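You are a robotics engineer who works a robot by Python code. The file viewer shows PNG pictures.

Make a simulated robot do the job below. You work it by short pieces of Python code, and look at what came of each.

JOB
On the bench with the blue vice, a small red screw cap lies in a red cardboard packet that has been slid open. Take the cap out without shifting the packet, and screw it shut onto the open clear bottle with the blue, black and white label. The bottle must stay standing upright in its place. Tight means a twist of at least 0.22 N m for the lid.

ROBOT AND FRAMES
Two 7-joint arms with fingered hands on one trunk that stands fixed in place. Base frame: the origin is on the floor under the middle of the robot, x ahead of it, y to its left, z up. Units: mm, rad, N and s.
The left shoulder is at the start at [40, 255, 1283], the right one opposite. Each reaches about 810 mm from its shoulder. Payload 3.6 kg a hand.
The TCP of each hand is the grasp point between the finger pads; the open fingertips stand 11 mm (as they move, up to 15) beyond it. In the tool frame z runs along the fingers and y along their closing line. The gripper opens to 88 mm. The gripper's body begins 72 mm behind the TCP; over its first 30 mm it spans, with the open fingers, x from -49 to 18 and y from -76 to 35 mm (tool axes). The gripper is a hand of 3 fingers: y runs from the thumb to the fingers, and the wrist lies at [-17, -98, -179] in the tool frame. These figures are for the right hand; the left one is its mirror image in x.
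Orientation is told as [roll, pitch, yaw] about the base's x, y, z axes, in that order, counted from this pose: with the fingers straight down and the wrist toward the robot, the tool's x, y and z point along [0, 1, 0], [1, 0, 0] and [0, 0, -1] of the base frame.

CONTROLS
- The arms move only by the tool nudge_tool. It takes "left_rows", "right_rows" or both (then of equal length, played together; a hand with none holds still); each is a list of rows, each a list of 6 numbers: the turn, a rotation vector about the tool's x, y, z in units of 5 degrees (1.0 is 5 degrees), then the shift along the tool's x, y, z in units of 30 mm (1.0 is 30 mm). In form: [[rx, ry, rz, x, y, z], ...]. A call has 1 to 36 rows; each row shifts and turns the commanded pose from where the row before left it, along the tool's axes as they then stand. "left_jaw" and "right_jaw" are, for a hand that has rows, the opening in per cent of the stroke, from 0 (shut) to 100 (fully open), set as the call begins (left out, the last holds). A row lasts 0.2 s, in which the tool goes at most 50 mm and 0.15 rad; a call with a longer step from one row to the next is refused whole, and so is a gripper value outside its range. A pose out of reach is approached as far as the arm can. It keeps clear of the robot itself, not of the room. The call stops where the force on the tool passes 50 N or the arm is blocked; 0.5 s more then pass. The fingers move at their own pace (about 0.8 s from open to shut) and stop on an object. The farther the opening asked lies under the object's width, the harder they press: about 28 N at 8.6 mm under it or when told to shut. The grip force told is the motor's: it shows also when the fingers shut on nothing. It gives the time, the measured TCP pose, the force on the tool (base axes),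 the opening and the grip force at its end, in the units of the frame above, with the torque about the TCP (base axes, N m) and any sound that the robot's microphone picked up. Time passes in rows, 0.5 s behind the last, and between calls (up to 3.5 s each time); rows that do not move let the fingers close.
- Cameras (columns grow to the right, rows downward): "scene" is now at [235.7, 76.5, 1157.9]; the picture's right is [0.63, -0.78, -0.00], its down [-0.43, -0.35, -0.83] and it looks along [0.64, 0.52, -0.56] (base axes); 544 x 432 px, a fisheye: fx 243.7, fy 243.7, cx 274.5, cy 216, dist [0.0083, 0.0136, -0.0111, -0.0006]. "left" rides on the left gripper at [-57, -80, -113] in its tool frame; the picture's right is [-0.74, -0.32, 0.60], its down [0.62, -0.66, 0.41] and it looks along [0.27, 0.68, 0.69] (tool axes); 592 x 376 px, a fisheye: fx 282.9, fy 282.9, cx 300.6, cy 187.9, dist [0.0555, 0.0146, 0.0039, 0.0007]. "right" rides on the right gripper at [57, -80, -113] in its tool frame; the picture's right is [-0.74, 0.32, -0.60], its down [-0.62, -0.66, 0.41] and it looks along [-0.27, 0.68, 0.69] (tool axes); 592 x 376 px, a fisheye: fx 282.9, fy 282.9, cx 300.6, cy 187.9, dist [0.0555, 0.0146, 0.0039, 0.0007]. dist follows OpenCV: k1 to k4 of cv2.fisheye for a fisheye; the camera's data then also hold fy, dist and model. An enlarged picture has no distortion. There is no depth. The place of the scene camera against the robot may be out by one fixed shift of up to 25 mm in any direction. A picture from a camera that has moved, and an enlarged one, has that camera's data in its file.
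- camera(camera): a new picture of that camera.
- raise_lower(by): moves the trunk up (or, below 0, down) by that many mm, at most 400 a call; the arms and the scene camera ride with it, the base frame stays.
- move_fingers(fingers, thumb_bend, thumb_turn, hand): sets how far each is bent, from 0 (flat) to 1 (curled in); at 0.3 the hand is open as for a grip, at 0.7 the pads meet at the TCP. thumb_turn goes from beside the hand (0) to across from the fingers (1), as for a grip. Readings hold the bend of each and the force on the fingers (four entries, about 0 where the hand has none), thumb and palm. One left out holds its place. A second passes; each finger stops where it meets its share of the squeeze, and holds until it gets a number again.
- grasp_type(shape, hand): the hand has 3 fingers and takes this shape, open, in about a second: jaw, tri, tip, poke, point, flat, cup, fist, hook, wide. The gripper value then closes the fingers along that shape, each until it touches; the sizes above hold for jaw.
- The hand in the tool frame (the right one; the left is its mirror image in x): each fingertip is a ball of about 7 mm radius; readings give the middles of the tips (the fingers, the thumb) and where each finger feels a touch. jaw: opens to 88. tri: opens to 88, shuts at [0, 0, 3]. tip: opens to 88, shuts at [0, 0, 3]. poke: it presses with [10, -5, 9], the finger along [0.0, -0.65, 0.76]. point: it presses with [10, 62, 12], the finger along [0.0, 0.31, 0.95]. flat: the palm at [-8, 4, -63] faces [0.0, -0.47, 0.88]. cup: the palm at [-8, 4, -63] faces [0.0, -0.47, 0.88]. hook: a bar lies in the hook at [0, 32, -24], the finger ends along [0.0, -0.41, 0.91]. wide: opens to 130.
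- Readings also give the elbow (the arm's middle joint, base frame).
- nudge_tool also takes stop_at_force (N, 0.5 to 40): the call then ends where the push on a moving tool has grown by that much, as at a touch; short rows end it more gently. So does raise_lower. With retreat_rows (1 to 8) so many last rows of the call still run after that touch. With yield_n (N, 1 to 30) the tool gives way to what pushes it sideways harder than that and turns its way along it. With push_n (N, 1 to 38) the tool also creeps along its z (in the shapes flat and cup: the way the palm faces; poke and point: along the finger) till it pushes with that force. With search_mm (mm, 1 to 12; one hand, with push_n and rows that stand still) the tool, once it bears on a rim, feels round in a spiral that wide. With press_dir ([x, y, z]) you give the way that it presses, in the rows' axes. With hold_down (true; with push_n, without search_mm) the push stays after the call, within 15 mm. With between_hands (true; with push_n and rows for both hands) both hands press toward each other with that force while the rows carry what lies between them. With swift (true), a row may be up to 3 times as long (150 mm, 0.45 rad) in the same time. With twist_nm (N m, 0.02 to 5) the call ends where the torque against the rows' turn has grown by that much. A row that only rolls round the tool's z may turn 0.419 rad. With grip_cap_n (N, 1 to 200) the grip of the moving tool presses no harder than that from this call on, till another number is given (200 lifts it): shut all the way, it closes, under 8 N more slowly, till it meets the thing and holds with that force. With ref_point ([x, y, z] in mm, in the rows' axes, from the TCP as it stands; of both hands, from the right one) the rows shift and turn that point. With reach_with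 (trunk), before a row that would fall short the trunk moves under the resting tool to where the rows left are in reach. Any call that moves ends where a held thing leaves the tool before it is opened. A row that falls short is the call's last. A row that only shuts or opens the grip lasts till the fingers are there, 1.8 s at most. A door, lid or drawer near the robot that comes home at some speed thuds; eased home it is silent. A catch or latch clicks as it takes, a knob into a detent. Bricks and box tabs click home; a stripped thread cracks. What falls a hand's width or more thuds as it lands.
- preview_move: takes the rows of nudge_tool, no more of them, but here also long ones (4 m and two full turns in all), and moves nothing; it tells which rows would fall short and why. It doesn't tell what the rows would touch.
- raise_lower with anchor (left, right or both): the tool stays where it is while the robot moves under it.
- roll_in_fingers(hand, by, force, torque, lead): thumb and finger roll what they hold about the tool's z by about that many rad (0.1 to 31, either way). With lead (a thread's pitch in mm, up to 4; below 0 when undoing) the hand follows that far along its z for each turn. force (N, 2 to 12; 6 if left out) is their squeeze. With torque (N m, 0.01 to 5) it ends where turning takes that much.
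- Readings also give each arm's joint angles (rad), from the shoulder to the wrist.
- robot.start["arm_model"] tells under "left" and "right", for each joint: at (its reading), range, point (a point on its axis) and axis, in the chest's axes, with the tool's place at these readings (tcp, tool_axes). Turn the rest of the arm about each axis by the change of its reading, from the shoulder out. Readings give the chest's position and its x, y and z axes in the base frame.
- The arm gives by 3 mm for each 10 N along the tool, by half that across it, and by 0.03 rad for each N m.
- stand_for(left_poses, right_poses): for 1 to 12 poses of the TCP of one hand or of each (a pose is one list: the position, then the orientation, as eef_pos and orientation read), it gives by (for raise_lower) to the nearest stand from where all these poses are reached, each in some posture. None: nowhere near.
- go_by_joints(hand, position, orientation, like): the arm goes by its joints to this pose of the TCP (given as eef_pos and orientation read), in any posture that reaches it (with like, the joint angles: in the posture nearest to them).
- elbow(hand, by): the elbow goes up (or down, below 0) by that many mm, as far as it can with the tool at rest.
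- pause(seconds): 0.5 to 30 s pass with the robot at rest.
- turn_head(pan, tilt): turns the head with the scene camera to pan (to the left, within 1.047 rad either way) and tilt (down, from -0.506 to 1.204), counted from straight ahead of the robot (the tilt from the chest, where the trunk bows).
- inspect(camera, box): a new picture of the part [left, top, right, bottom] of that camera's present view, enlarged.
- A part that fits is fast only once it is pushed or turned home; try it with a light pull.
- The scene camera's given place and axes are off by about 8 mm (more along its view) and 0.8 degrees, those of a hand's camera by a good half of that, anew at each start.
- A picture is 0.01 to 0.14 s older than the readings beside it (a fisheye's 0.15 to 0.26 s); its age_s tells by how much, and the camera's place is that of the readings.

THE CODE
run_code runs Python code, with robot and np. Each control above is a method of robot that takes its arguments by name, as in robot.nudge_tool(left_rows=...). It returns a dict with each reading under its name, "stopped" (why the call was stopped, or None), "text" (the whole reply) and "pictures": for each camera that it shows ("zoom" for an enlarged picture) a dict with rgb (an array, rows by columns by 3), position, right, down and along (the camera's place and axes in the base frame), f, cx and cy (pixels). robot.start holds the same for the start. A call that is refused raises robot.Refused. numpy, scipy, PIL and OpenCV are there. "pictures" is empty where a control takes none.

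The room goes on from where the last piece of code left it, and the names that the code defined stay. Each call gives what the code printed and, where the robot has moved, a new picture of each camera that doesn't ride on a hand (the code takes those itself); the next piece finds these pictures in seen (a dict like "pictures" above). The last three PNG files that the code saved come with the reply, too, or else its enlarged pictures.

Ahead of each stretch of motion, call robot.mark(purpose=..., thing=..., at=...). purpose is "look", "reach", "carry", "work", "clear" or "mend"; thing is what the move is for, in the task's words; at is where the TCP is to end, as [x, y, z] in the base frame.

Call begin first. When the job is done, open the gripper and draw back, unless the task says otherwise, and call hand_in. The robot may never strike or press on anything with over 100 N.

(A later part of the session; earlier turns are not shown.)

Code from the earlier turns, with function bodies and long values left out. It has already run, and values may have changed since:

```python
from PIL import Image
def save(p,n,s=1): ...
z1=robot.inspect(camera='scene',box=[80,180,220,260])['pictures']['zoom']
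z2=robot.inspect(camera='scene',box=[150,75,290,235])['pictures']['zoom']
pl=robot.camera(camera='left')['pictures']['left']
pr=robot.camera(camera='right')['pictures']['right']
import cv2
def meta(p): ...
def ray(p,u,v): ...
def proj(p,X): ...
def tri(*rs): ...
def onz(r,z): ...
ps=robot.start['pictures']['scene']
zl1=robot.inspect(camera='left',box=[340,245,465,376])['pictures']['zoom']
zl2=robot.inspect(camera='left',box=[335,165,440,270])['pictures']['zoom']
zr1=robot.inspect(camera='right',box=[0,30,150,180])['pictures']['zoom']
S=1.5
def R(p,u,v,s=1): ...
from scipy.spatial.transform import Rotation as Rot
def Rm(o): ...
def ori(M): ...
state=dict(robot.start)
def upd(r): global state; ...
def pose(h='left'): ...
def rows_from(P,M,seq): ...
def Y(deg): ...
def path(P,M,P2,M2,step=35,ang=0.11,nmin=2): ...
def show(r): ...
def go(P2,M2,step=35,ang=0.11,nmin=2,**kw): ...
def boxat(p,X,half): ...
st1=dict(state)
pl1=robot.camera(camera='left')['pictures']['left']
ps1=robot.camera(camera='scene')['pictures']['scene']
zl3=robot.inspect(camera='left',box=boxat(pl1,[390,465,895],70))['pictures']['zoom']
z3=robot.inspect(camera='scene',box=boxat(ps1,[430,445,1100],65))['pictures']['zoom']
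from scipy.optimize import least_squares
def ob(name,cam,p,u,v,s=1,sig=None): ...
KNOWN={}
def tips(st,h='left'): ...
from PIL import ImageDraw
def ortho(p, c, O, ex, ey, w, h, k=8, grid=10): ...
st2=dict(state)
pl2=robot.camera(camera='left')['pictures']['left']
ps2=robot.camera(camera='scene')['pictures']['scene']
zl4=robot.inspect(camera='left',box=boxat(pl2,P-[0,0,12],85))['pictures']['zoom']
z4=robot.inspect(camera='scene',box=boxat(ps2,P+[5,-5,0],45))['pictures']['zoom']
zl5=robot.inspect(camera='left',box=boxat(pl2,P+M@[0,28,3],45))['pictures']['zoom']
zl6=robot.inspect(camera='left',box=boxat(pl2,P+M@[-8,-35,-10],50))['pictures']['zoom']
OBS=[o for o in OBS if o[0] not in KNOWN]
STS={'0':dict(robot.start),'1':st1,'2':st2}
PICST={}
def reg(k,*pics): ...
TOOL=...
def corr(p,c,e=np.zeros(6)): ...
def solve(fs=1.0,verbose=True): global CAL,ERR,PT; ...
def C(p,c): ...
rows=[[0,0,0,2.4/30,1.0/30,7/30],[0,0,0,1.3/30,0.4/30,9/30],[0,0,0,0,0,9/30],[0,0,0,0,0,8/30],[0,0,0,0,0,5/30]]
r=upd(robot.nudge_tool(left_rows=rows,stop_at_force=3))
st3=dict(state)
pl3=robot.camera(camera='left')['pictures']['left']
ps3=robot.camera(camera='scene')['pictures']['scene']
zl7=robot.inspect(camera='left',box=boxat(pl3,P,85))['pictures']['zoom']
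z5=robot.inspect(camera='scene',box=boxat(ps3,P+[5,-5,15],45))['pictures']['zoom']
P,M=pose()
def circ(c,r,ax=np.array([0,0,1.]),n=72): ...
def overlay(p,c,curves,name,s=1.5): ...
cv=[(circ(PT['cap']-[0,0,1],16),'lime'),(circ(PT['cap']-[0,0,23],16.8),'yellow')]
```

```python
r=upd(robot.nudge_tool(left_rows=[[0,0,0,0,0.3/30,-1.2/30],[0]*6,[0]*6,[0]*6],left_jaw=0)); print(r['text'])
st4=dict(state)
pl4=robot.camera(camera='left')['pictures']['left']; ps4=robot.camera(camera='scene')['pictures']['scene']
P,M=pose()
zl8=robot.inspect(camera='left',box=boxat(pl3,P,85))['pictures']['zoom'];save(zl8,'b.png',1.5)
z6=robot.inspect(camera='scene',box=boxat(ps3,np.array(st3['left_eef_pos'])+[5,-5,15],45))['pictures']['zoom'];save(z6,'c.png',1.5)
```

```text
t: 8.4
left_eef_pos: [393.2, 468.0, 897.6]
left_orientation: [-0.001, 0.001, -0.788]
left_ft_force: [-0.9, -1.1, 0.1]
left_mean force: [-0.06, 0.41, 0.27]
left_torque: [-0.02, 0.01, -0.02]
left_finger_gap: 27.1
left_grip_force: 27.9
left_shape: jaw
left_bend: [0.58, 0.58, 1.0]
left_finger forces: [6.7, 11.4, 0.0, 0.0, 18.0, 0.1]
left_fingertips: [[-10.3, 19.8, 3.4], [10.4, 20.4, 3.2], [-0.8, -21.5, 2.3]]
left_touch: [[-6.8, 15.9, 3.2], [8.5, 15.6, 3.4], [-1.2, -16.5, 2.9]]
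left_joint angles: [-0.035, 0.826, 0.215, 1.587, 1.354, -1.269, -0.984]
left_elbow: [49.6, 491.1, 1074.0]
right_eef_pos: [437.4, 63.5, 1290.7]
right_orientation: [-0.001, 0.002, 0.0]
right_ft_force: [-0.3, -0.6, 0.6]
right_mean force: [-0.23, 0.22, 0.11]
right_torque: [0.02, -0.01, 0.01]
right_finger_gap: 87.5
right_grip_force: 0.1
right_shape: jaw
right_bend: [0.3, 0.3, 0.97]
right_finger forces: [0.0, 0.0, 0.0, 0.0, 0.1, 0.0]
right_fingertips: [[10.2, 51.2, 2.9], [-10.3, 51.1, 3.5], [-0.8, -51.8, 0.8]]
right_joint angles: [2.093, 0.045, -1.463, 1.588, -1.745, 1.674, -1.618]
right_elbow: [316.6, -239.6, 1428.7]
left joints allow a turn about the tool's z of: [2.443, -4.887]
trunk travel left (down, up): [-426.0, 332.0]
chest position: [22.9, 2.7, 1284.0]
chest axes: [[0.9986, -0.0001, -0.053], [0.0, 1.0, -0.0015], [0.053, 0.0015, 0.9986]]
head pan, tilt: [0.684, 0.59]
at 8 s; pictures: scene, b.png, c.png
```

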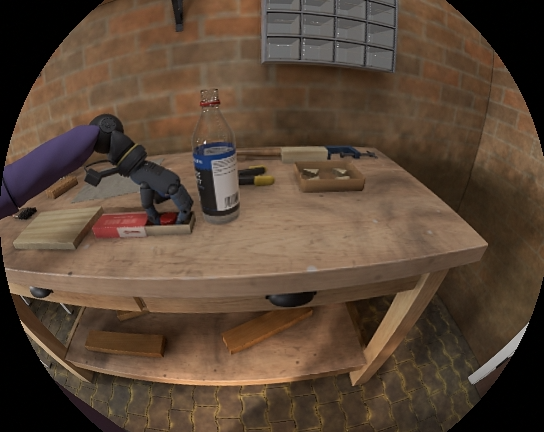

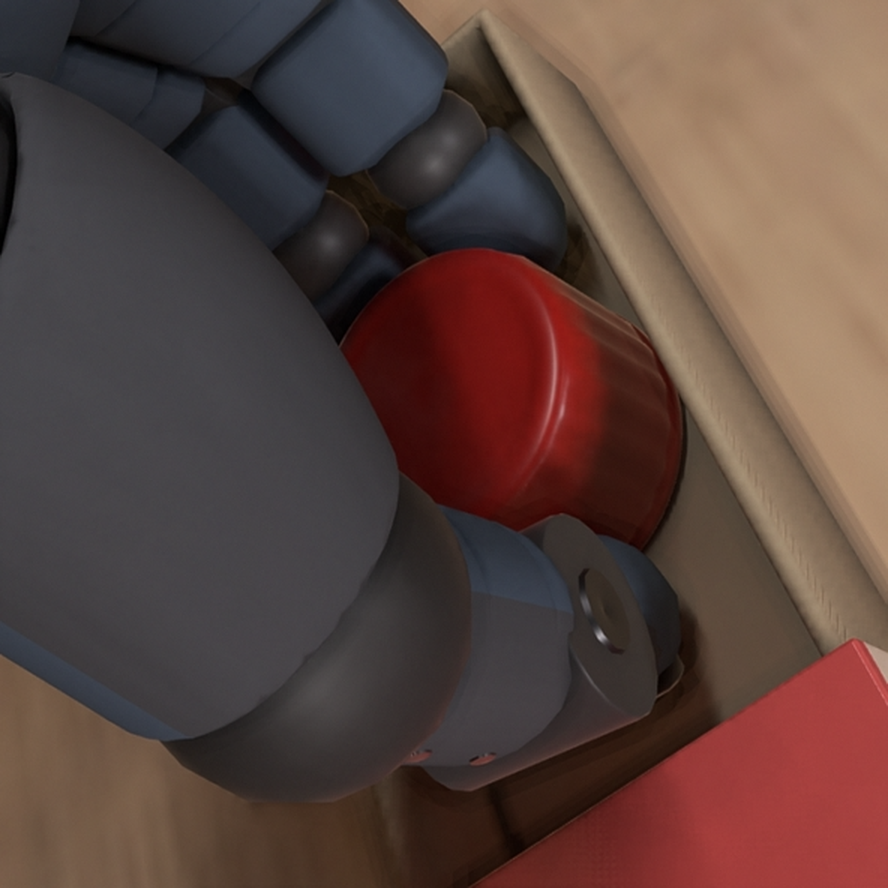

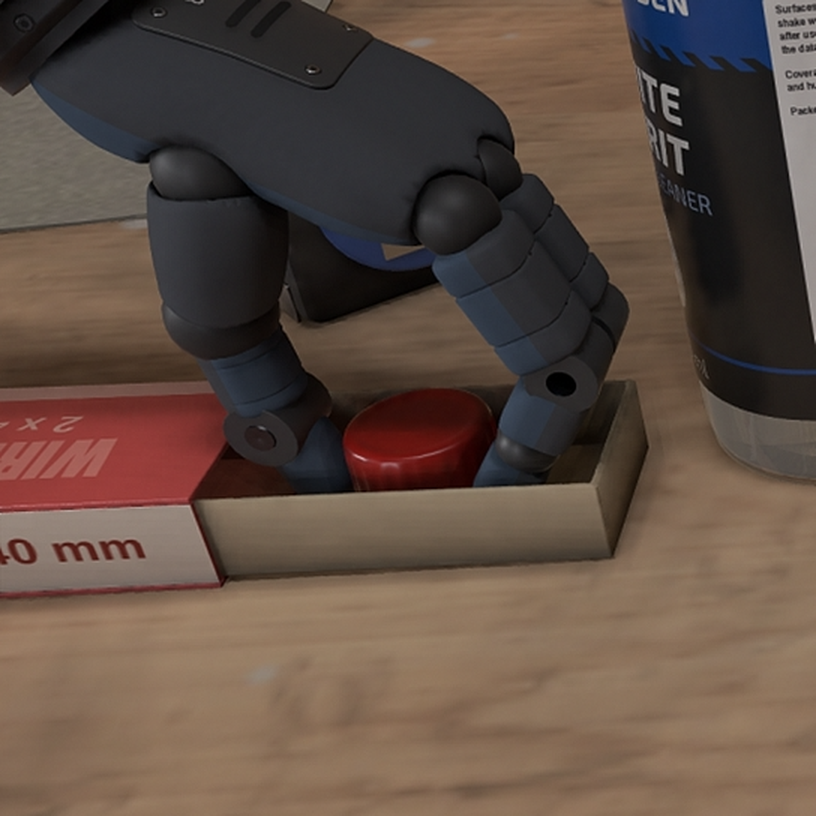

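```python
from scipy.interpolate import PchipInterpolator
def spline(wps,ts):
    f=PchipInterpolator(ts,np.array(wps,float));return [(f(t)[:3],Y(f(t)[3])) for t in range(1,int(ts[-1])+1)]
P,M=pose()
B=PT['mouth']
wps=[[P[0],P[1],P[2],-45.1],[P[0],P[1],P[2]+5,-45.1],[P[0],P[1],P[2]+40,-45.1],[P[0],P[1],1045,-22],[400,465,1125,8],[432,450,1166,40],[474,430.5,1166,68],[B[0]-.5,B[1]+.2,1151,79],[B[0],B[1],1147,80]]
seq=spline(wps,[0,1,3,7,11,15,19,22,23])
rows=rows_from(P,M,seq)
print(np.max(np.linalg.norm(np.array(rows)[:,:3],axis=1))*np.radians(5),np.max(np.linalg.norm(np.array(rows)[:,3:],axis=1))*30)
pv=robot.preview_move(left_rows=rows)['text'];print(pv)
if pv.startswith('every row'):
    robot.mark(purpose='carry',thing='red screw cap',at=[float(B[0]),float(B[1]),1128])
    r=upd(robot.nudge_tool(left_rows=rows));print(r['text'])
    st5=dict(state)
    pl5=robot.camera(camera='left')['pictures']['left']; ps5=robot.camera(camera='scene')['pictures']['scene']
    P,M=pose()
    zl9=robot.inspect(camera='left',box=boxat(pl5,P-[0,0,18],70))['pictures']['zoom'];save(zl9,'a.png',1.5)
    z7=robot.inspect(camera='scene',box=boxat(C(ps5,'S'),P-[0,0,12],36))['pictures']['zoom'];save(z7,'b.png',1.5)
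    pr5=robot.camera(camera='right')['pictures']['right']
    zr2=robot.inspect(camera='right',box=[0,10,80,90])['pictures']['zoom'];save(zr2,'c.png',1.5)
    STS['5']=st5;reg('5',pl5,ps5,zl9,z7,pr5,zr2)
```

```text
0.14281672696426725 29.015858870140843
every row is in reach
left fingertips at the last pose, as now bent (base frame): [[500.0, 442.0, 1144.0], [480.0, 446.0, 1144.0], [483.0, 402.0, 1145.0]]
t: 13.7
left_eef_pos: [486.0, 424.1, 1148.6]
left_orientation: [0.0, -0.002, 1.397]
left_ft_force: [-1.1, 0.0, 1.0]
left_torque: [-0.01, -0.02, 0.02]
left_finger_gap: 23.1
left_grip_force: 28.3
left_shape: jaw
left_bend: [0.59, 0.6, 1.0]
left_finger forces: [11.9, 16.2, 0.0, 0.0, 26.3, 0.1]
left_fingertips: [[-10.3, 19.8, 3.4], [10.4, 20.4, 3.2], [0.0, -20.4, 1.6]]
left_touch: [[-6.5, 15.3, 3.1], [8.1, 16.0, 2.7], [-1.3, -16.7, 2.3]]
left_joint angles: [1.642, 1.031, -1.478, 1.799, 1.021, -2.005, 2.005]
left_elbow: [221.2, 507.8, 1297.4]
right_eef_pos: [438.3, 64.3, 1291.5]
right_orientation: [-0.001, 0.002, 0.0]
right_ft_force: [-0.3, -0.5, 0.5]
right_torque: [0.01, 0.02, -0.01]
right_finger_gap: 87.5
right_grip_force: 0.0
right_shape: jaw
right_bend: [0.3, 0.3, 0.97]
right_finger forces: [0.1, 0.0, 0.1, 0.0, 0.0, 0.1]
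right_fingertips: [[10.2, 51.2, 2.9], [-10.3, 51.1, 3.5], [-0.8, -51.8, 0.8]]
right_joint angles: [2.08, 0.047, -1.471, 1.599, -1.754, 1.665, -1.607]
right_elbow: [317.3, -241.4, 1430.6]
left joints allow a turn about the tool's z of: [4.538, -1.396]
trunk travel left (down, up): [-426.0, 332.0]
chest position: [21.0, 2.6, 1290.4]
chest axes: [[0.9987, -0.0001, -0.0508], [0.0, 1.0, -0.0013], [0.0508, 0.0013, 0.9987]]
head pan, tilt: [0.684, 0.59]
at 14 s; pictures: scene, a.png, b.png, c.png
```

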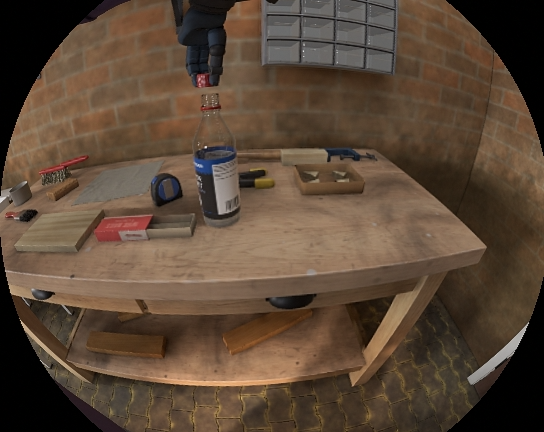

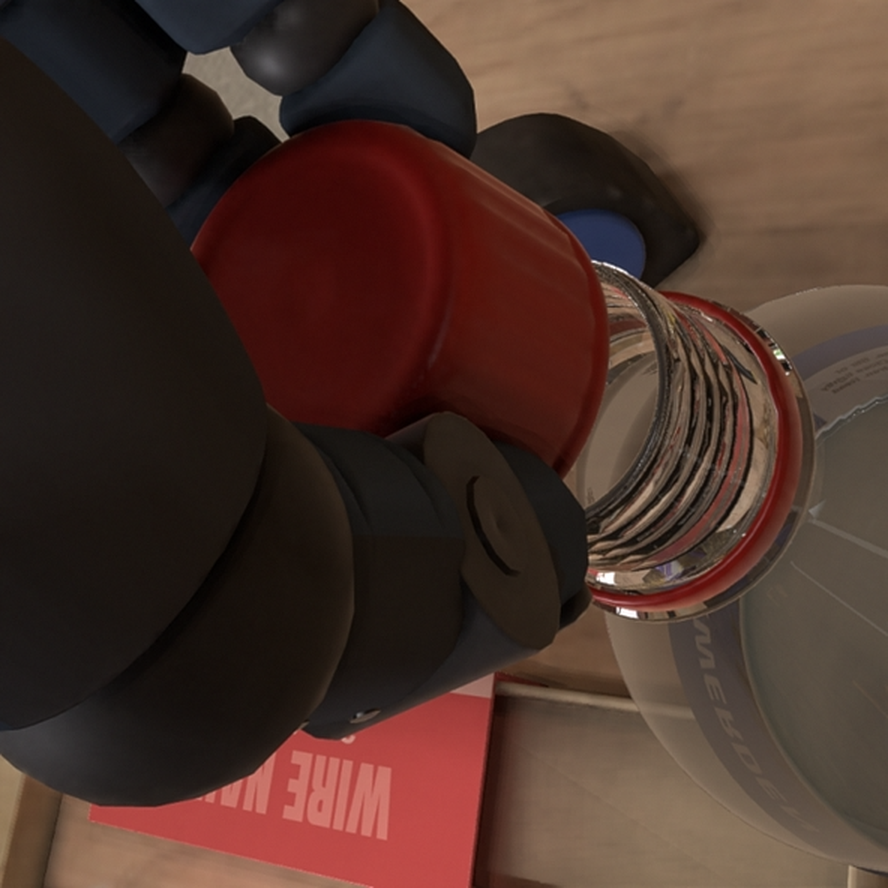

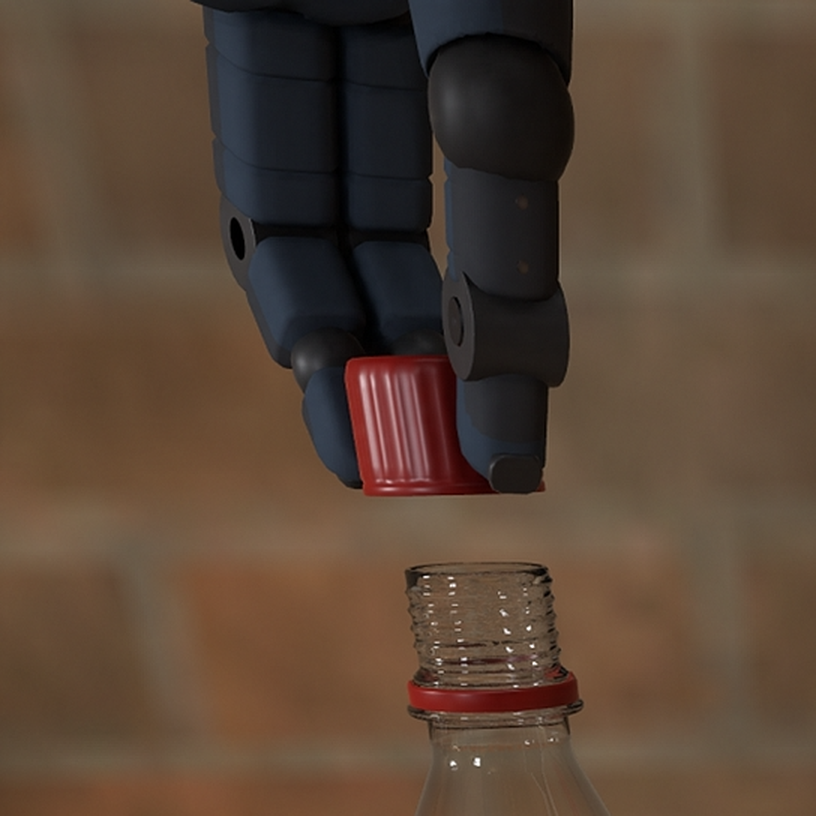

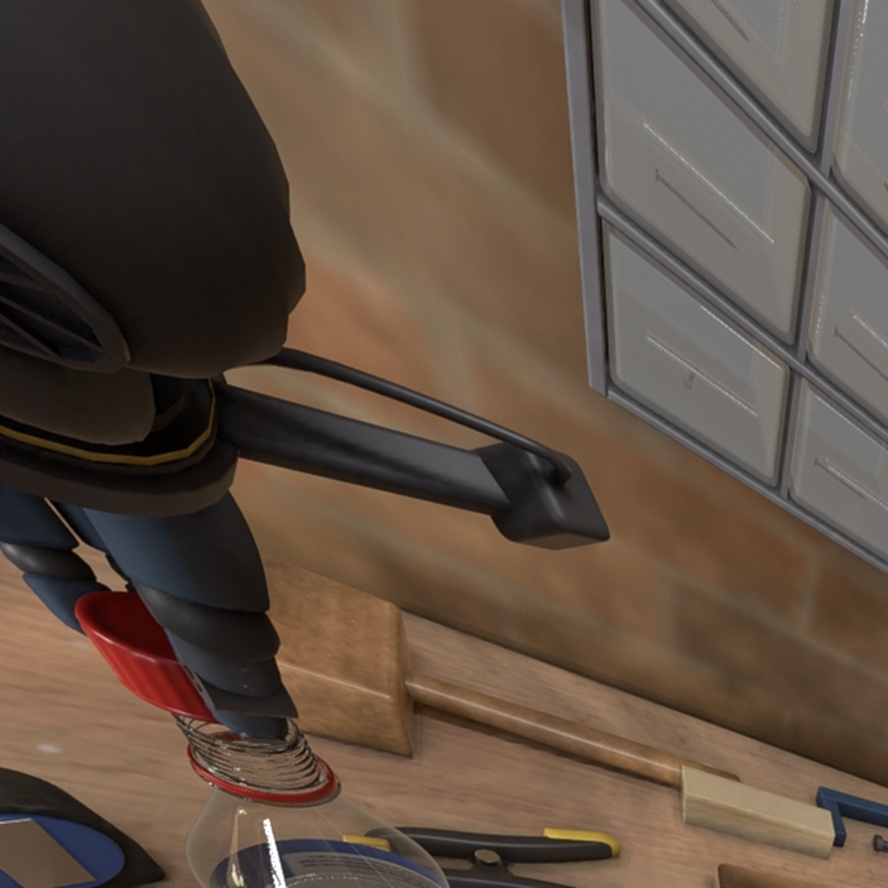

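```python
def redc(p,thr=0.55):
    a=cv2.GaussianBlur(np.asarray(p['rgb']).astype('float32'),(0,0),0.8)
    red=a[...,0]/(a.sum(-1)+6)
    m=(red>thr).astype('uint8');m=cv2.morphologyEx(m,cv2.MORPH_CLOSE,np.ones((5,5)))
    cs,_=cv2.findContours(m,cv2.RETR_EXTERNAL,cv2.CHAIN_APPROX_NONE)
    return [c[:,0,:].astype(float) for c in sorted(cs,key=cv2.contourArea,reverse=True)[:3]]
def drawc(p,cs,name,s=1.5):
    im=Image.fromarray(np.asarray(p['rgb']).astype('uint8'));im=im.resize((int(im.width*s),int(im.height*s)),Image.LANCZOS).point(lambda v:int(255*(v/255)**0.6));d=ImageDraw.Draw(im)
    for c in cs:
        for q in c[::3]:
            x,y=(q+.5)*s-.5;d.point((x,y),fill='cyan');d.point((x+1,y),fill='cyan')
    im.save(name)
drawc(zl9,redc(zl9),'a.png');drawc(z7,redc(z7,.53),'b.png');drawc(zl7,redc(zl7),'c.png')
```

```text
at 14 s; pictures: a.png, b.png, c.png
```

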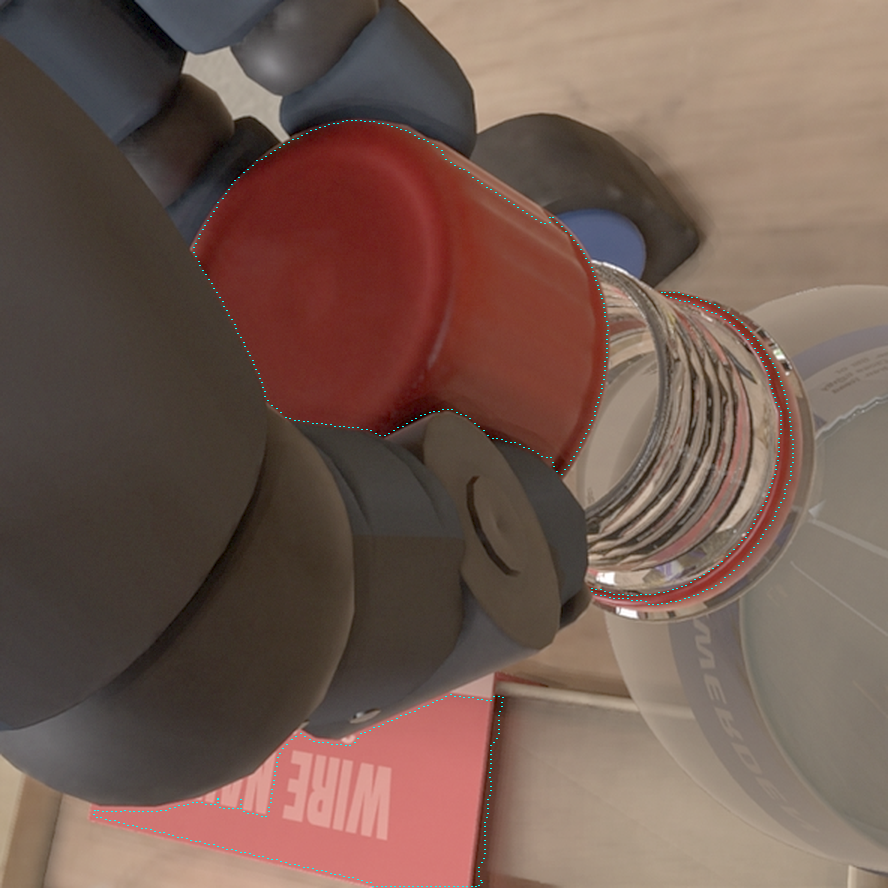

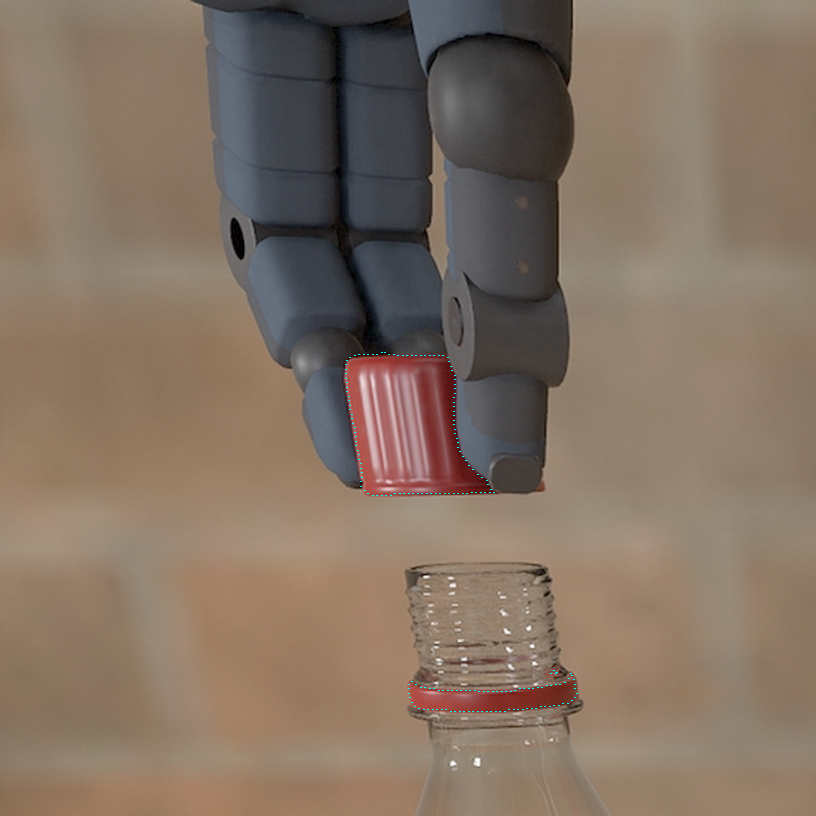

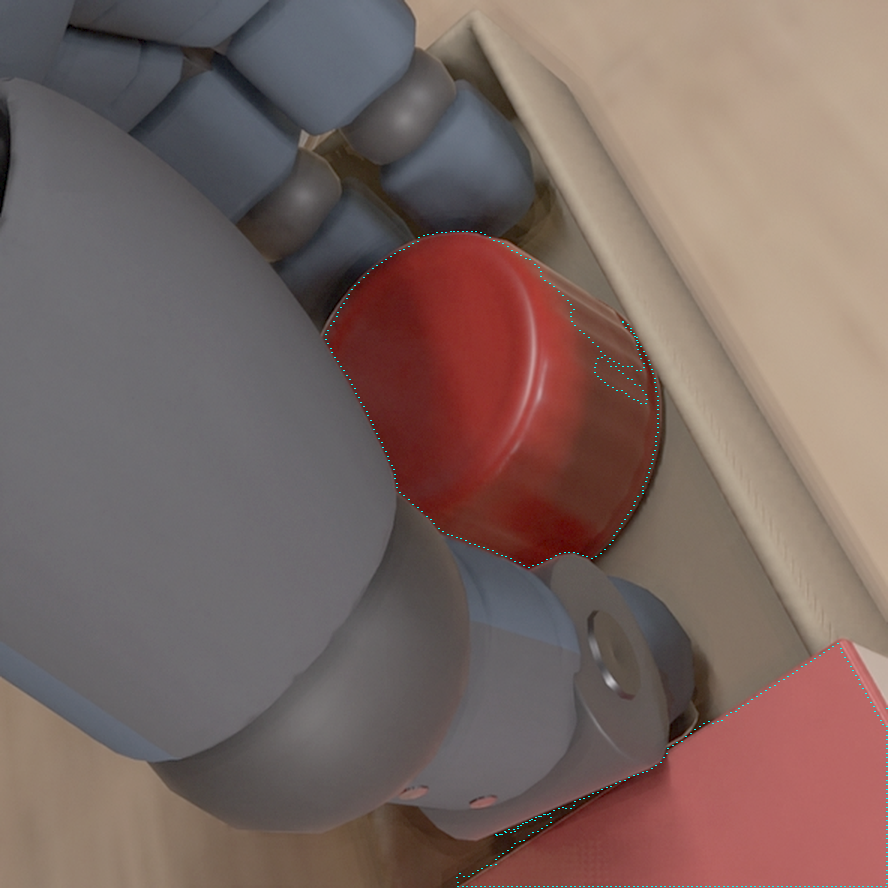

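```python
def gridsave(p,name,s=1.7,g=50,gam=0.8):
    im=Image.fromarray(np.asarray(p['rgb']).astype('uint8'));im=im.resize((int(im.width*s),int(im.height*s)),Image.LANCZOS).point(lambda v:int(255*(v/255)**gam));d=ImageDraw.Draw(im,'RGBA')
    for x in range(0,im.width,g):
        for y in range(0,im.height,g): d.line([(x-2,y),(x+2,y)],fill=(0,255,0,200));d.line([(x,y-2),(x,y+2)],fill=(0,255,0,200))
        if x%100==0: d.text((x+2,2),str(x),fill='yellow');d.text((2,x+2),str(x),fill='yellow')
    im.save(name)
zl10=robot.inspect(camera='left',box=boxat(C(pl5,'L'),PT['mouth']-[0,0,22],42))['pictures']['zoom'];gridsave(zl10,'a.png',1.5)
z8=robot.inspect(camera='scene',box=boxat(C(ps5,'S'),PT['mouth']+[0,0,5],24))['pictures']['zoom'];gridsave(z8,'b.png',1.5)
reg('5',zl10,z8)
```

```text
at 14 s; pictures: a.png, b.png
```

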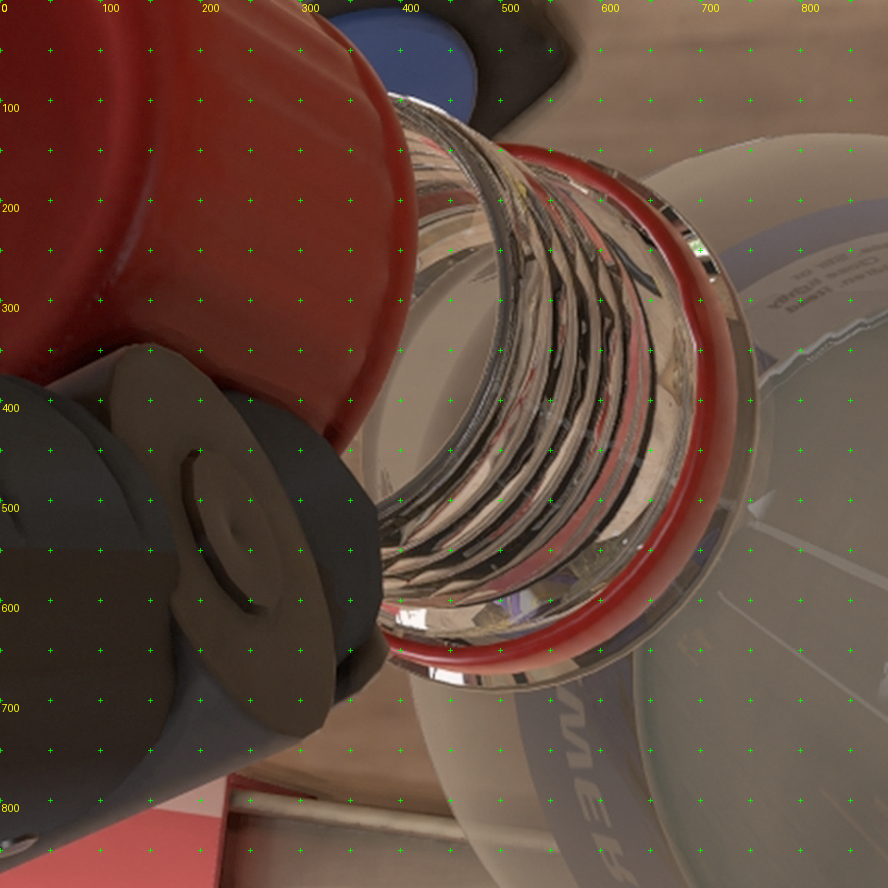

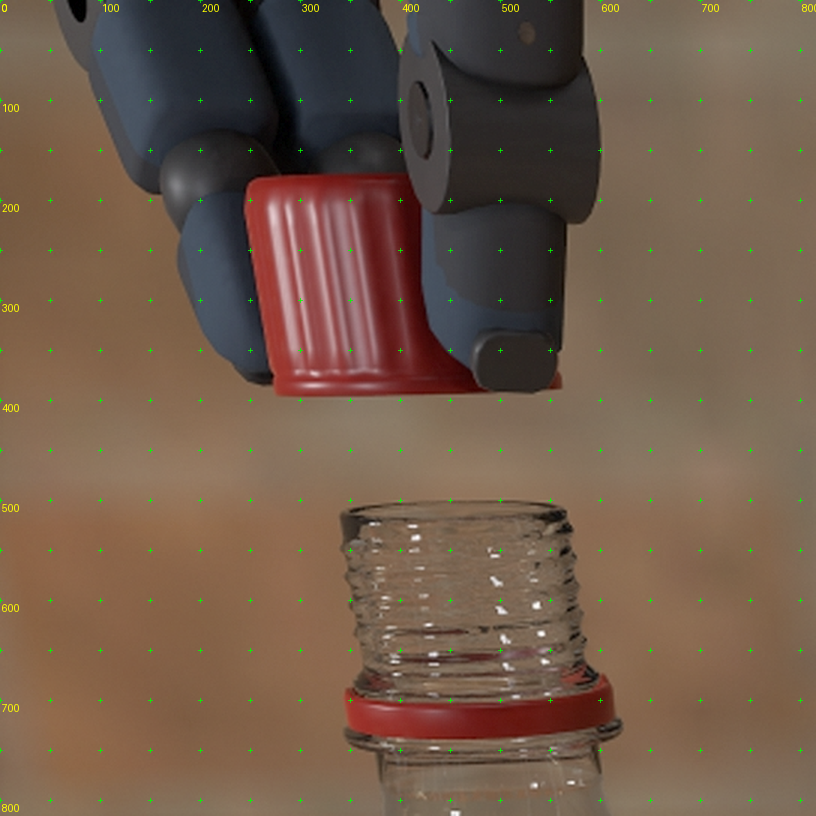

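```python
def rays(p,c,pts,s=1.5):
    q=C(p,c);return np.array(q['position']),np.array([R(q,u,v,s)[1] for u,v in pts])
def sil(o,D,c,ax,Rr,H,f1,f2,taper=0):
    # signed miss of rays to a rounded cylinder, c = middle of its bottom face
    t0=(c+ax*H/2-o)@D.T; t=t0[:,None]+np.linspace(-32,32,641)[None]
    X=o+t[...,None]*D[:,None,:]-c; h=X@ax; r=np.linalg.norm(X-h[...,None]*ax,axis=-1)
    f=np.where(h>H/2,f1,f2); a=r-(Rr-taper*h/H-f); b=np.abs(h-H/2)-(H/2-f)
    return (np.hypot(np.maximum(a,0),np.maximum(b,0))+np.minimum(np.maximum(a,b),0)-f).min(1)
def cirres(o,D,c,Rr):
    X=o+D*((c[2]-o[2])/D[:,2])[:,None];return np.linalg.norm((X-c)[:,:2],axis=1)-Rr
def con(p,thr=.55,near=None):
    cs=redc(p,thr);cs=[(c+.5)*1.5-.5 for c in cs]
    return min(cs,key=lambda c:np.linalg.norm(c.mean(0)-near))
c=con(zl9,near=[400,280]);x,y=c.T
A9=np.vstack([c[((x<430)&(y<240))|((x>566)&(y>238)&(y<462))][::12],[(450,149),(500,180),(540,206)]])
c=con(zl7,near=[480,400]);x,y=c.T
A7=np.vstack([c[((x<515)&(y<325))|((x>605)&(y>410)&(y<545))][::12],[(560,274),(610,307),(640,342)]])
A8=[(246,190),(250,220),(258,280),(266,340),(271,370),(275,392),(252,180),(275,176),(330,174),(400,174),(300,396),(380,395),(460,393),(560,387),(561,378)]
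r9=rays(zl9,'L',A9);r7=rays(zl7,'L',A7);r8=rays(z8,'S',A8)
ringL=rays(zl10,'L',[(520,144),(560,150),(600,170),(660,222),(705,285),(730,350),(736,420),(727,490),(700,557),(650,615),(590,653),(530,671),(470,672),(420,661)])
flL=rays(zl10,'L',[(650,187),(700,236),(738,300),(757,380),(757,450),(744,520),(712,585),(660,638),(600,672),(530,688),(460,686),(410,670)])
moL=rays(zl10,'L',[(395,95),(440,118),(487,170),(512,230),(517,300),(506,370),(479,430),(440,483),(395,521)])
ringS=rays(z8,'S',[(346,695),(347,720),(611,685),(615,712),(400,737),(480,738),(560,732)])
flS=rays(z8,'S',[(344,735),(622,726)])
moS=rays(z8,'S',[(341,516),(566,512),(400,503),(455,501),(510,502)])
up=np.array([0,0,1.])
def axv(a,b): v=np.array([a,b,1.]);return v/np.linalg.norm(v)
P,M=pose()
def f(x):
    cb=x[:3];ax=axv(*x[3:5]);Rr,H,f1,tp=x[5:9];c7=x[9:12];nb=x[12:15];Rg,Rf,Rmo,dzr,dzf=x[15:20]
    return np.concatenate([sil(*r9,cb,ax,Rr,H,f1,.4,tp)/.12,sil(*r8,cb,ax,Rr,H,f1,.4,tp)/.2,sil(*r7,c7,up,Rr,H,f1,.4,tp)/.15,[(c7[2]+H-PT['cap'][2])/3,(f1-2)/1,tp/.5],
      sil(*ringL,nb-up*dzr,up,Rg,4,.5,.5)/.2,sil(*ringS,nb-up*dzr,up,Rg,4,.5,.5)/.25,sil(*flL,nb-up*dzf,up,Rf,1.5,.5,.5)/.2,sil(*flS,nb-up*dzf,up,Rf,1.5,.5,.5)/.25,
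      cirres(*moL,nb-up*.3,Rmo)/.4,sil(*moS,nb-up*3,up,Rmo,3,.3,.3)/.25])
x0=np.r_[P-[0,0,12],0,0,16.7,24,2,0,PT['cap']-[0,0,24],PT['mouth'],16.5,17.3,13.3,24,26.5]
s=least_squares(f,x0,loss='soft_l1',diff_step=None,x_scale=np.r_[1,1,1,.03,.03,np.ones(15)]);x=s.x;sd=np.sqrt(np.diag(np.linalg.pinv(s.jac.T@s.jac)))
print(s.cost,len(s.fun));print(x.round(3));print(sd.round(3))
cb,ax,nb=x[:3],axv(*x[3:5]),x[12:15];CAPS=x[5:9];NECK=x[15:20]
print('cap bottom - mouth',cb-nb,'tilt deg',np.degrees(x[3:5]),'in tool',(cb-P)@M,np.degrees(-ax@M))
cv=[(circ(cb,x[5],ax),'yellow'),(circ(cb+ax*(x[6]-1),x[5]-x[8]-.3,ax),'lime'),(circ(nb,x[17]),'cyan'),(circ(nb-up*x[18],x[15]),'cyan')]
overlay(zl9,'L',cv,'a.png');overlay(z8,'S',cv,'b.png');overlay(zr2,'R',cv,'c.png')
```

```text
71.62305797569839 120
[ 486.908  425.441 1133.768   -0.006    0.016   18.136   21.778    2.866
    0.653  393.588  467.896  883.429  489.257  424.852 1120.073   17.645
   18.07    14.754   24.216   27.806]
[0.099 0.145 0.17  0.009 0.01  0.076 0.178 0.439 0.201 0.394 0.217 0.575
 0.121 0.174 0.157 0.136 0.159 0.179 0.302 0.274]
cap bottom - mouth [-2.349  0.589 13.695] tilt deg [-0.372  0.905] in tool [-0.663  1.448 14.834] [-0.523 -0.942 57.286]
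at 14 s; pictures: a.png, b.png, c.png
```

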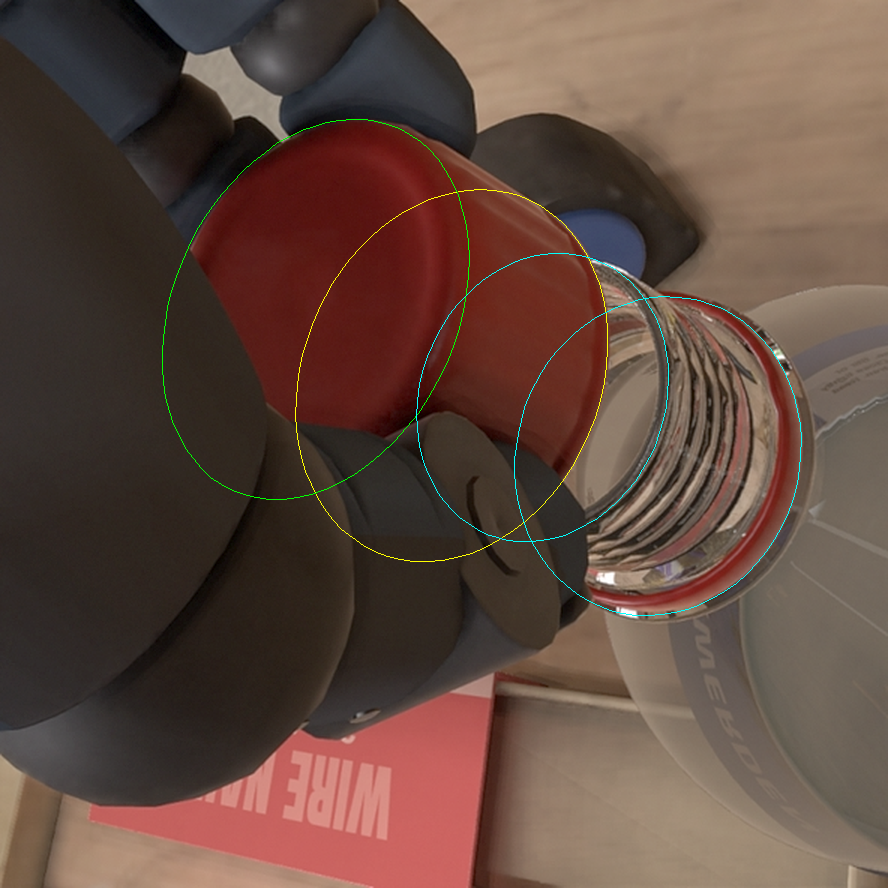

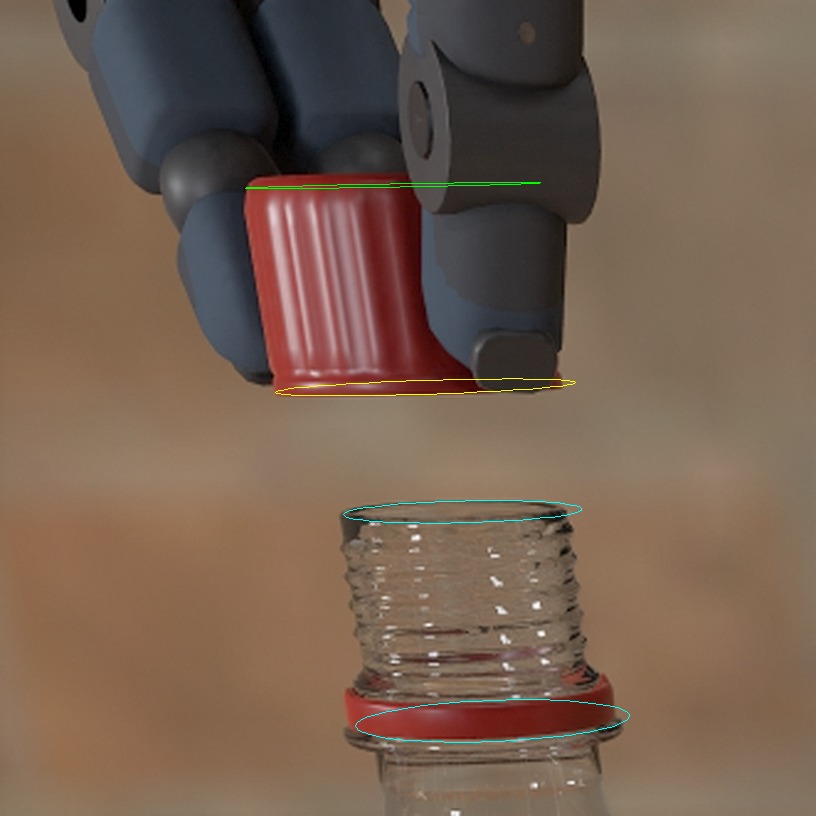

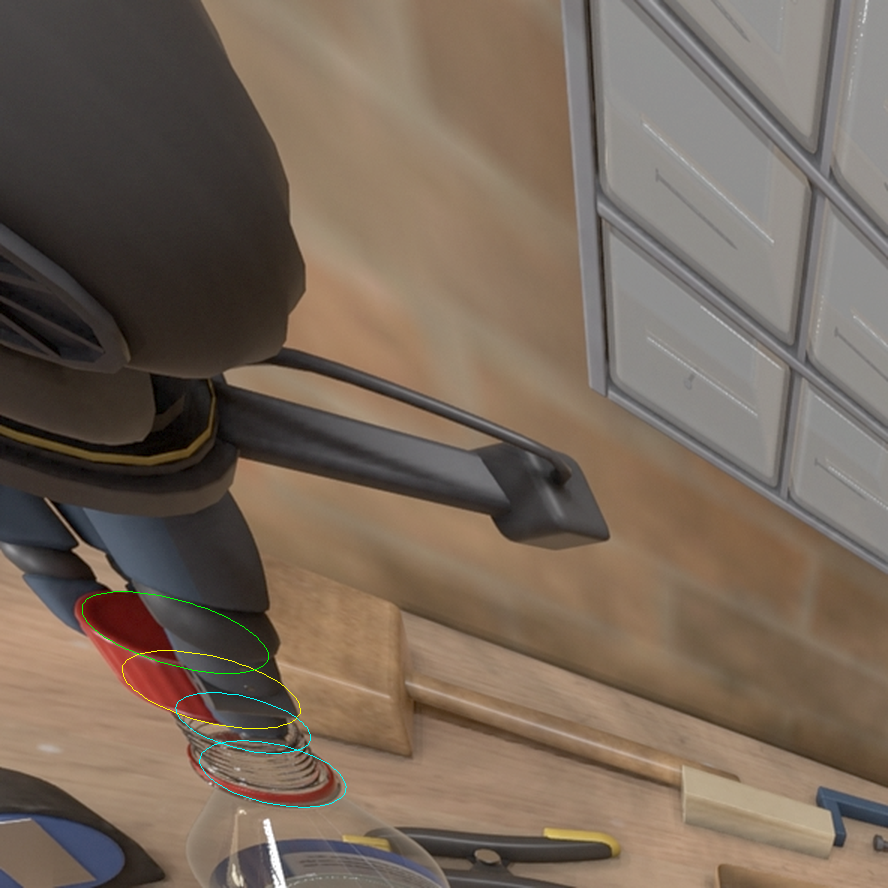

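```python
def mv(r,t,w): return (r[0]+t, r[1]@Rot.from_rotvec(np.radians(w)).as_matrix().T)
def f(x):
    cb=x[:3];ax=axv(*x[3:5]);Rr,H,f1,tp=x[5:9];c7=x[9:12];nb=x[12:15];Rg,Rf,Rmo,dzr,dzf=x[15:20];t=x[20:23];w=x[23:26]
    m=lambda r:mv(r,t,w)
    return np.concatenate([sil(*m(r9),cb,ax,Rr,H,f1,.4,tp)/.12,sil(*r8,cb,ax,Rr,H,f1,.4,tp)/.12,sil(*r7,c7,up,Rr,H,f1,.4,tp)/.15,[(c7[2]+H-PT['cap'][2])/4,(f1-2)/1,tp/.5],
      sil(*m(ringL),nb-up*dzr,up,Rg,4,.5,.5)/.2,sil(*ringS,nb-up*dzr,up,Rg,4,.5,.5)/.15,sil(*m(flL),nb-up*dzf,up,Rf,1.5,.5,.5)/.2,sil(*flS,nb-up*dzf,up,Rf,1.5,.5,.5)/.15,
      cirres(*m(moL),nb-up*.3,Rmo)/.4,sil(*moS,nb-up*3,up,Rmo,3,.3,.3)/.15,t/4,w/.4,(nb-PT['mouth'])/3])
x0=np.r_[P-[0,0,12],0,0,16.7,24,2,0,PT['cap']-[0,0,24],PT['mouth'],16.5,17.3,13.3,24,26.5,np.zeros(6)]
s=least_squares(f,x0,loss='soft_l1',x_scale=np.r_[1,1,1,.03,.03,np.ones(21)]);x=s.x;cov=np.linalg.pinv(s.jac.T@s.jac);sd=np.sqrt(np.diag(cov))
print(s.cost,len(s.fun));print(x.round(3));print(sd.round(3));print(s.fun.round(1))
cb,ax,nb=x[:3],axv(*x[3:5]),x[12:15];CAPS=x[5:9];NECK=x[15:20]
print('cap bottom - mouth',cb-nb,'sd',np.sqrt(np.diag(cov[:3,:3]+cov[12:15,12:15]-cov[:3,12:15]-cov[12:15,:3])),'tilt deg',np.degrees(x[3:5]),'in tool',(cb-x[20:23]-P)@M,np.degrees(-ax@M))
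cv=[(circ(cb,x[5],ax),'yellow'),(circ(cb+ax*(x[6]-1),x[5]-x[8]-.3,ax),'lime'),(circ(nb,x[17]),'cyan'),(circ(nb-up*x[18],x[15]),'cyan')]
overlay(z8,'S',cv,'b.png')
```

```text
41.475332802564424 129
[ 485.116  424.532 1133.677    0.005    0.014   17.251   21.772    2.213
    0.652  390.891  468.079  886.172  486.801  423.606 1120.335   16.943
   17.65    13.975   23.902   26.06    -1.325    0.79    -3.018    0.085
    0.812    0.018]
[1.521 2.121 0.174 0.006 0.007 0.127 0.179 0.35  0.148 0.741 0.24  0.986
 1.544 2.127 0.233 0.135 0.151 0.156 0.202 0.515 2.001 1.695 0.852 0.302
 0.376 0.397]
[ 0.7 -0.3 -0.6 -1.2 -1.   1.   1.2  0.7 -0.  -0.4 -0.8 -0.   0.   0.2
  0.4 -0.5 -0.3  1.   0.2 -0.3 -0.4 -1.8 -0.2 -1.  -0.7 -0.2  0.2  3.4
  2.2  0.3 -0.1 -1.5 -0.5  0.5  0.1  0.8  0.2 -0.1  0.5 -0.1  1.1 -0.3
 -0.6  0.7  0.3  1.2  1.3 -0.6 -0.8 -0.7 -0.1  0.2 -1.1  3.2  0.5  0.4
  0.9 -0.1 -0.8 -1.3 -1.5 -0.4  0.6  1.3  1.1  1.  -1.3 -2.   0.7  0.2
  1.3 -0.   0.7 -0.  -2.3 -2.  -0.7  0.1  1.3  2.3  1.6  0.6 -0.2 -0.8
 -0.8 -0.7  2.  -0.4  0.4 -0.1 -0.5  0.1  0.5 -0.7 -0.9 -1.1 -0.6  1.
  1.7  0.9 -0.  -1.  -0.6 -0.2  1.9  0.   1.1  1.1  1.   0.9  0.3  0.2
 -0.2 -0.3 -0.3 -1.2 -0.5  0.7  0.3 -0.4 -0.3  0.2 -0.8  0.2  2.   0.
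  0.1 -0.4 -0.3]
cap bottom - mouth [-1.684  0.926 13.342] sd [0.212 0.269 0.18 ] tilt deg [0.264 0.804] in tool [-0.497 -0.3   11.904] [ 0.12  -0.952 57.288]
at 14 s; pictures: b.png
```

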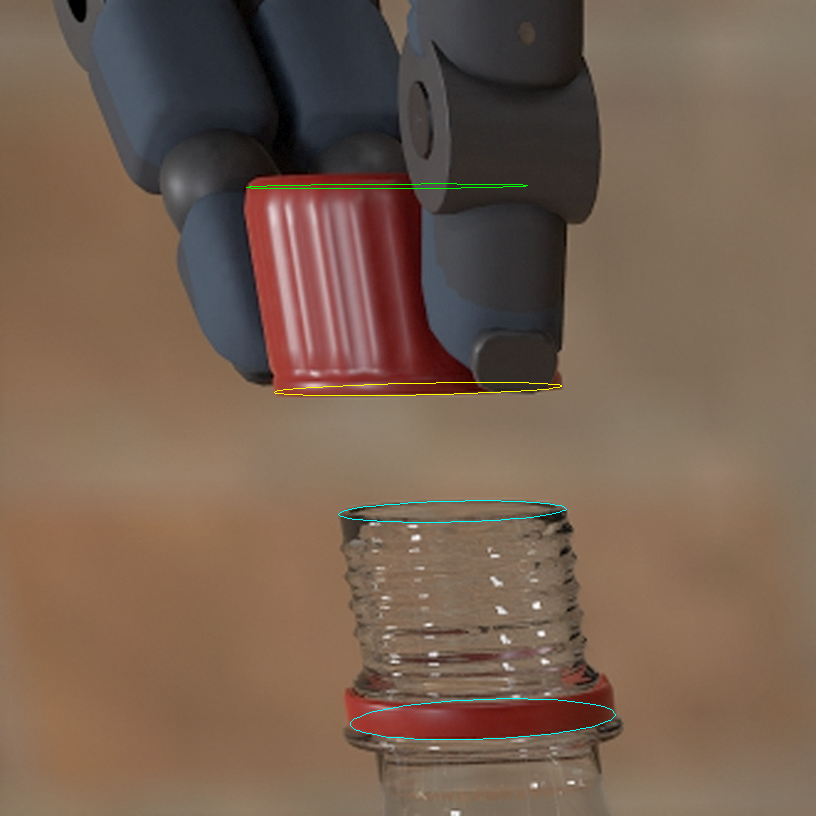

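```python
P,M=pose()
d=M.T@np.array([1.75,-0.95,0])
rows=[[0,0,0,d[0]*.7/30,d[1]*.7/30,3/30],[0,0,0,d[0]*.3/30,d[1]*.3/30,4/30],[0,0,0,0,0,4/30]]+[[0,0,0,0,0,2/30]]*10
print(robot.preview_move(left_rows=rows)['text'])
r=upd(robot.nudge_tool(left_rows=rows,stop_at_force=3));print(r['text'])
def look(tag):
    global LK
    P,M=pose()
    a=robot.camera(camera='left')['pictures']['left']; b=robot.camera(camera='scene')['pictures']['scene']
    za=robot.inspect(camera='left',box=boxat(a,P-[0,0,18],70))['pictures']['zoom'];save(za,'a.png',1.25)
    zb=robot.inspect(camera='scene',box=boxat(C(b,'S'),PT['mouth']-[0,0,5],30))['pictures']['zoom']
    zc=robot.inspect(camera='scene',box=boxat(C(b,'S'),[486.5,424,955],50))['pictures']['zoom']
    v=PT['mouth']-C(b,'S')['position'];v[2]=0;v/=np.linalg.norm(v);ex=np.array([v[1],-v[0],0])
    ortho(zb,'S',[486.8,423.6,1120.3],ex,[0,0,1],(-36,36),(-36,30),k=11,grid=5).save('b.png')
    ortho(zc,'S',[486.8,423.6,879],ex,[0,0,1],(-60,60),(-25,150),k=4).save('c.png')
    LK[tag]=dict(st=dict(state),l=a,s=b,zl=za,zn=zb,zb=zc)
LK={}
look('set')
```

```text
every row is in reach
left fingertips at the last pose, as now bent (base frame): [[501.0, 441.0, 1113.0], [482.0, 445.0, 1113.0], [485.0, 403.0, 1114.0]]
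t: 15.4
left_eef_pos: [488.3, 423.2, 1135.0]
left_orientation: [-0.002, -0.004, 1.397]
left_ft_force: [-0.2, 0.0, 1.1]
left_torque: [0.0, 0.0, 0.0]
left_finger_gap: 23.9
left_grip_force: 27.8
left_shape: jaw
left_bend: [0.59, 0.6, 1.0]
left_finger forces: [12.2, 16.5, 0.0, 0.0, 27.0, 0.0]
left_fingertips: [[-10.3, 19.8, 3.4], [10.4, 20.4, 3.2], [0.0, -21.3, 2.3]]
left_touch: [[-7.8, 15.9, 2.6], [7.9, 15.6, 2.4], [-0.9, -17.0, 1.1]]
left_joint angles: [1.696, 1.031, -1.573, 1.799, 1.047, -1.958, 2.035]
left_elbow: [225.0, 507.6, 1300.1]
right_eef_pos: [437.8, 64.5, 1291.8]
right_orientation: [-0.001, 0.002, 0.0]
right_ft_force: [0.4, 0.1, -0.7]
right_torque: [-0.03, 0.0, -0.02]
right_finger_gap: 87.5
right_grip_force: 0.0
right_shape: jaw
right_bend: [0.3, 0.3, 0.97]
right_finger forces: [0.0, 0.1, 0.1, 0.0, 0.0, 0.0]
right_fingertips: [[10.2, 51.2, 2.9], [-10.3, 51.1, 3.5], [-0.8, -51.8, 0.8]]
right_joint angles: [2.087, 0.045, -1.466, 1.593, -1.747, 1.67, -1.613]
right_elbow: [321.5, -239.2, 1432.3]
left joints allow a turn about the tool's z of: [4.538, -1.396]
trunk travel left (down, up): [-428.0, 329.0]
chest position: [23.5, 2.4, 1285.2]
chest axes: [[0.9986, -0.0001, -0.0524], [0.0, 1.0, -0.0013], [0.0524, 0.0013, 0.9986]]
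head pan, tilt: [0.684, 0.59]
stopped in row 6 (left hand): the force on the tool changed by as much as was asked; the commanded pose now lies on the row's line, as far along as the tool got
at 15 s; pictures: scene, a.png, b.png, c.png
```

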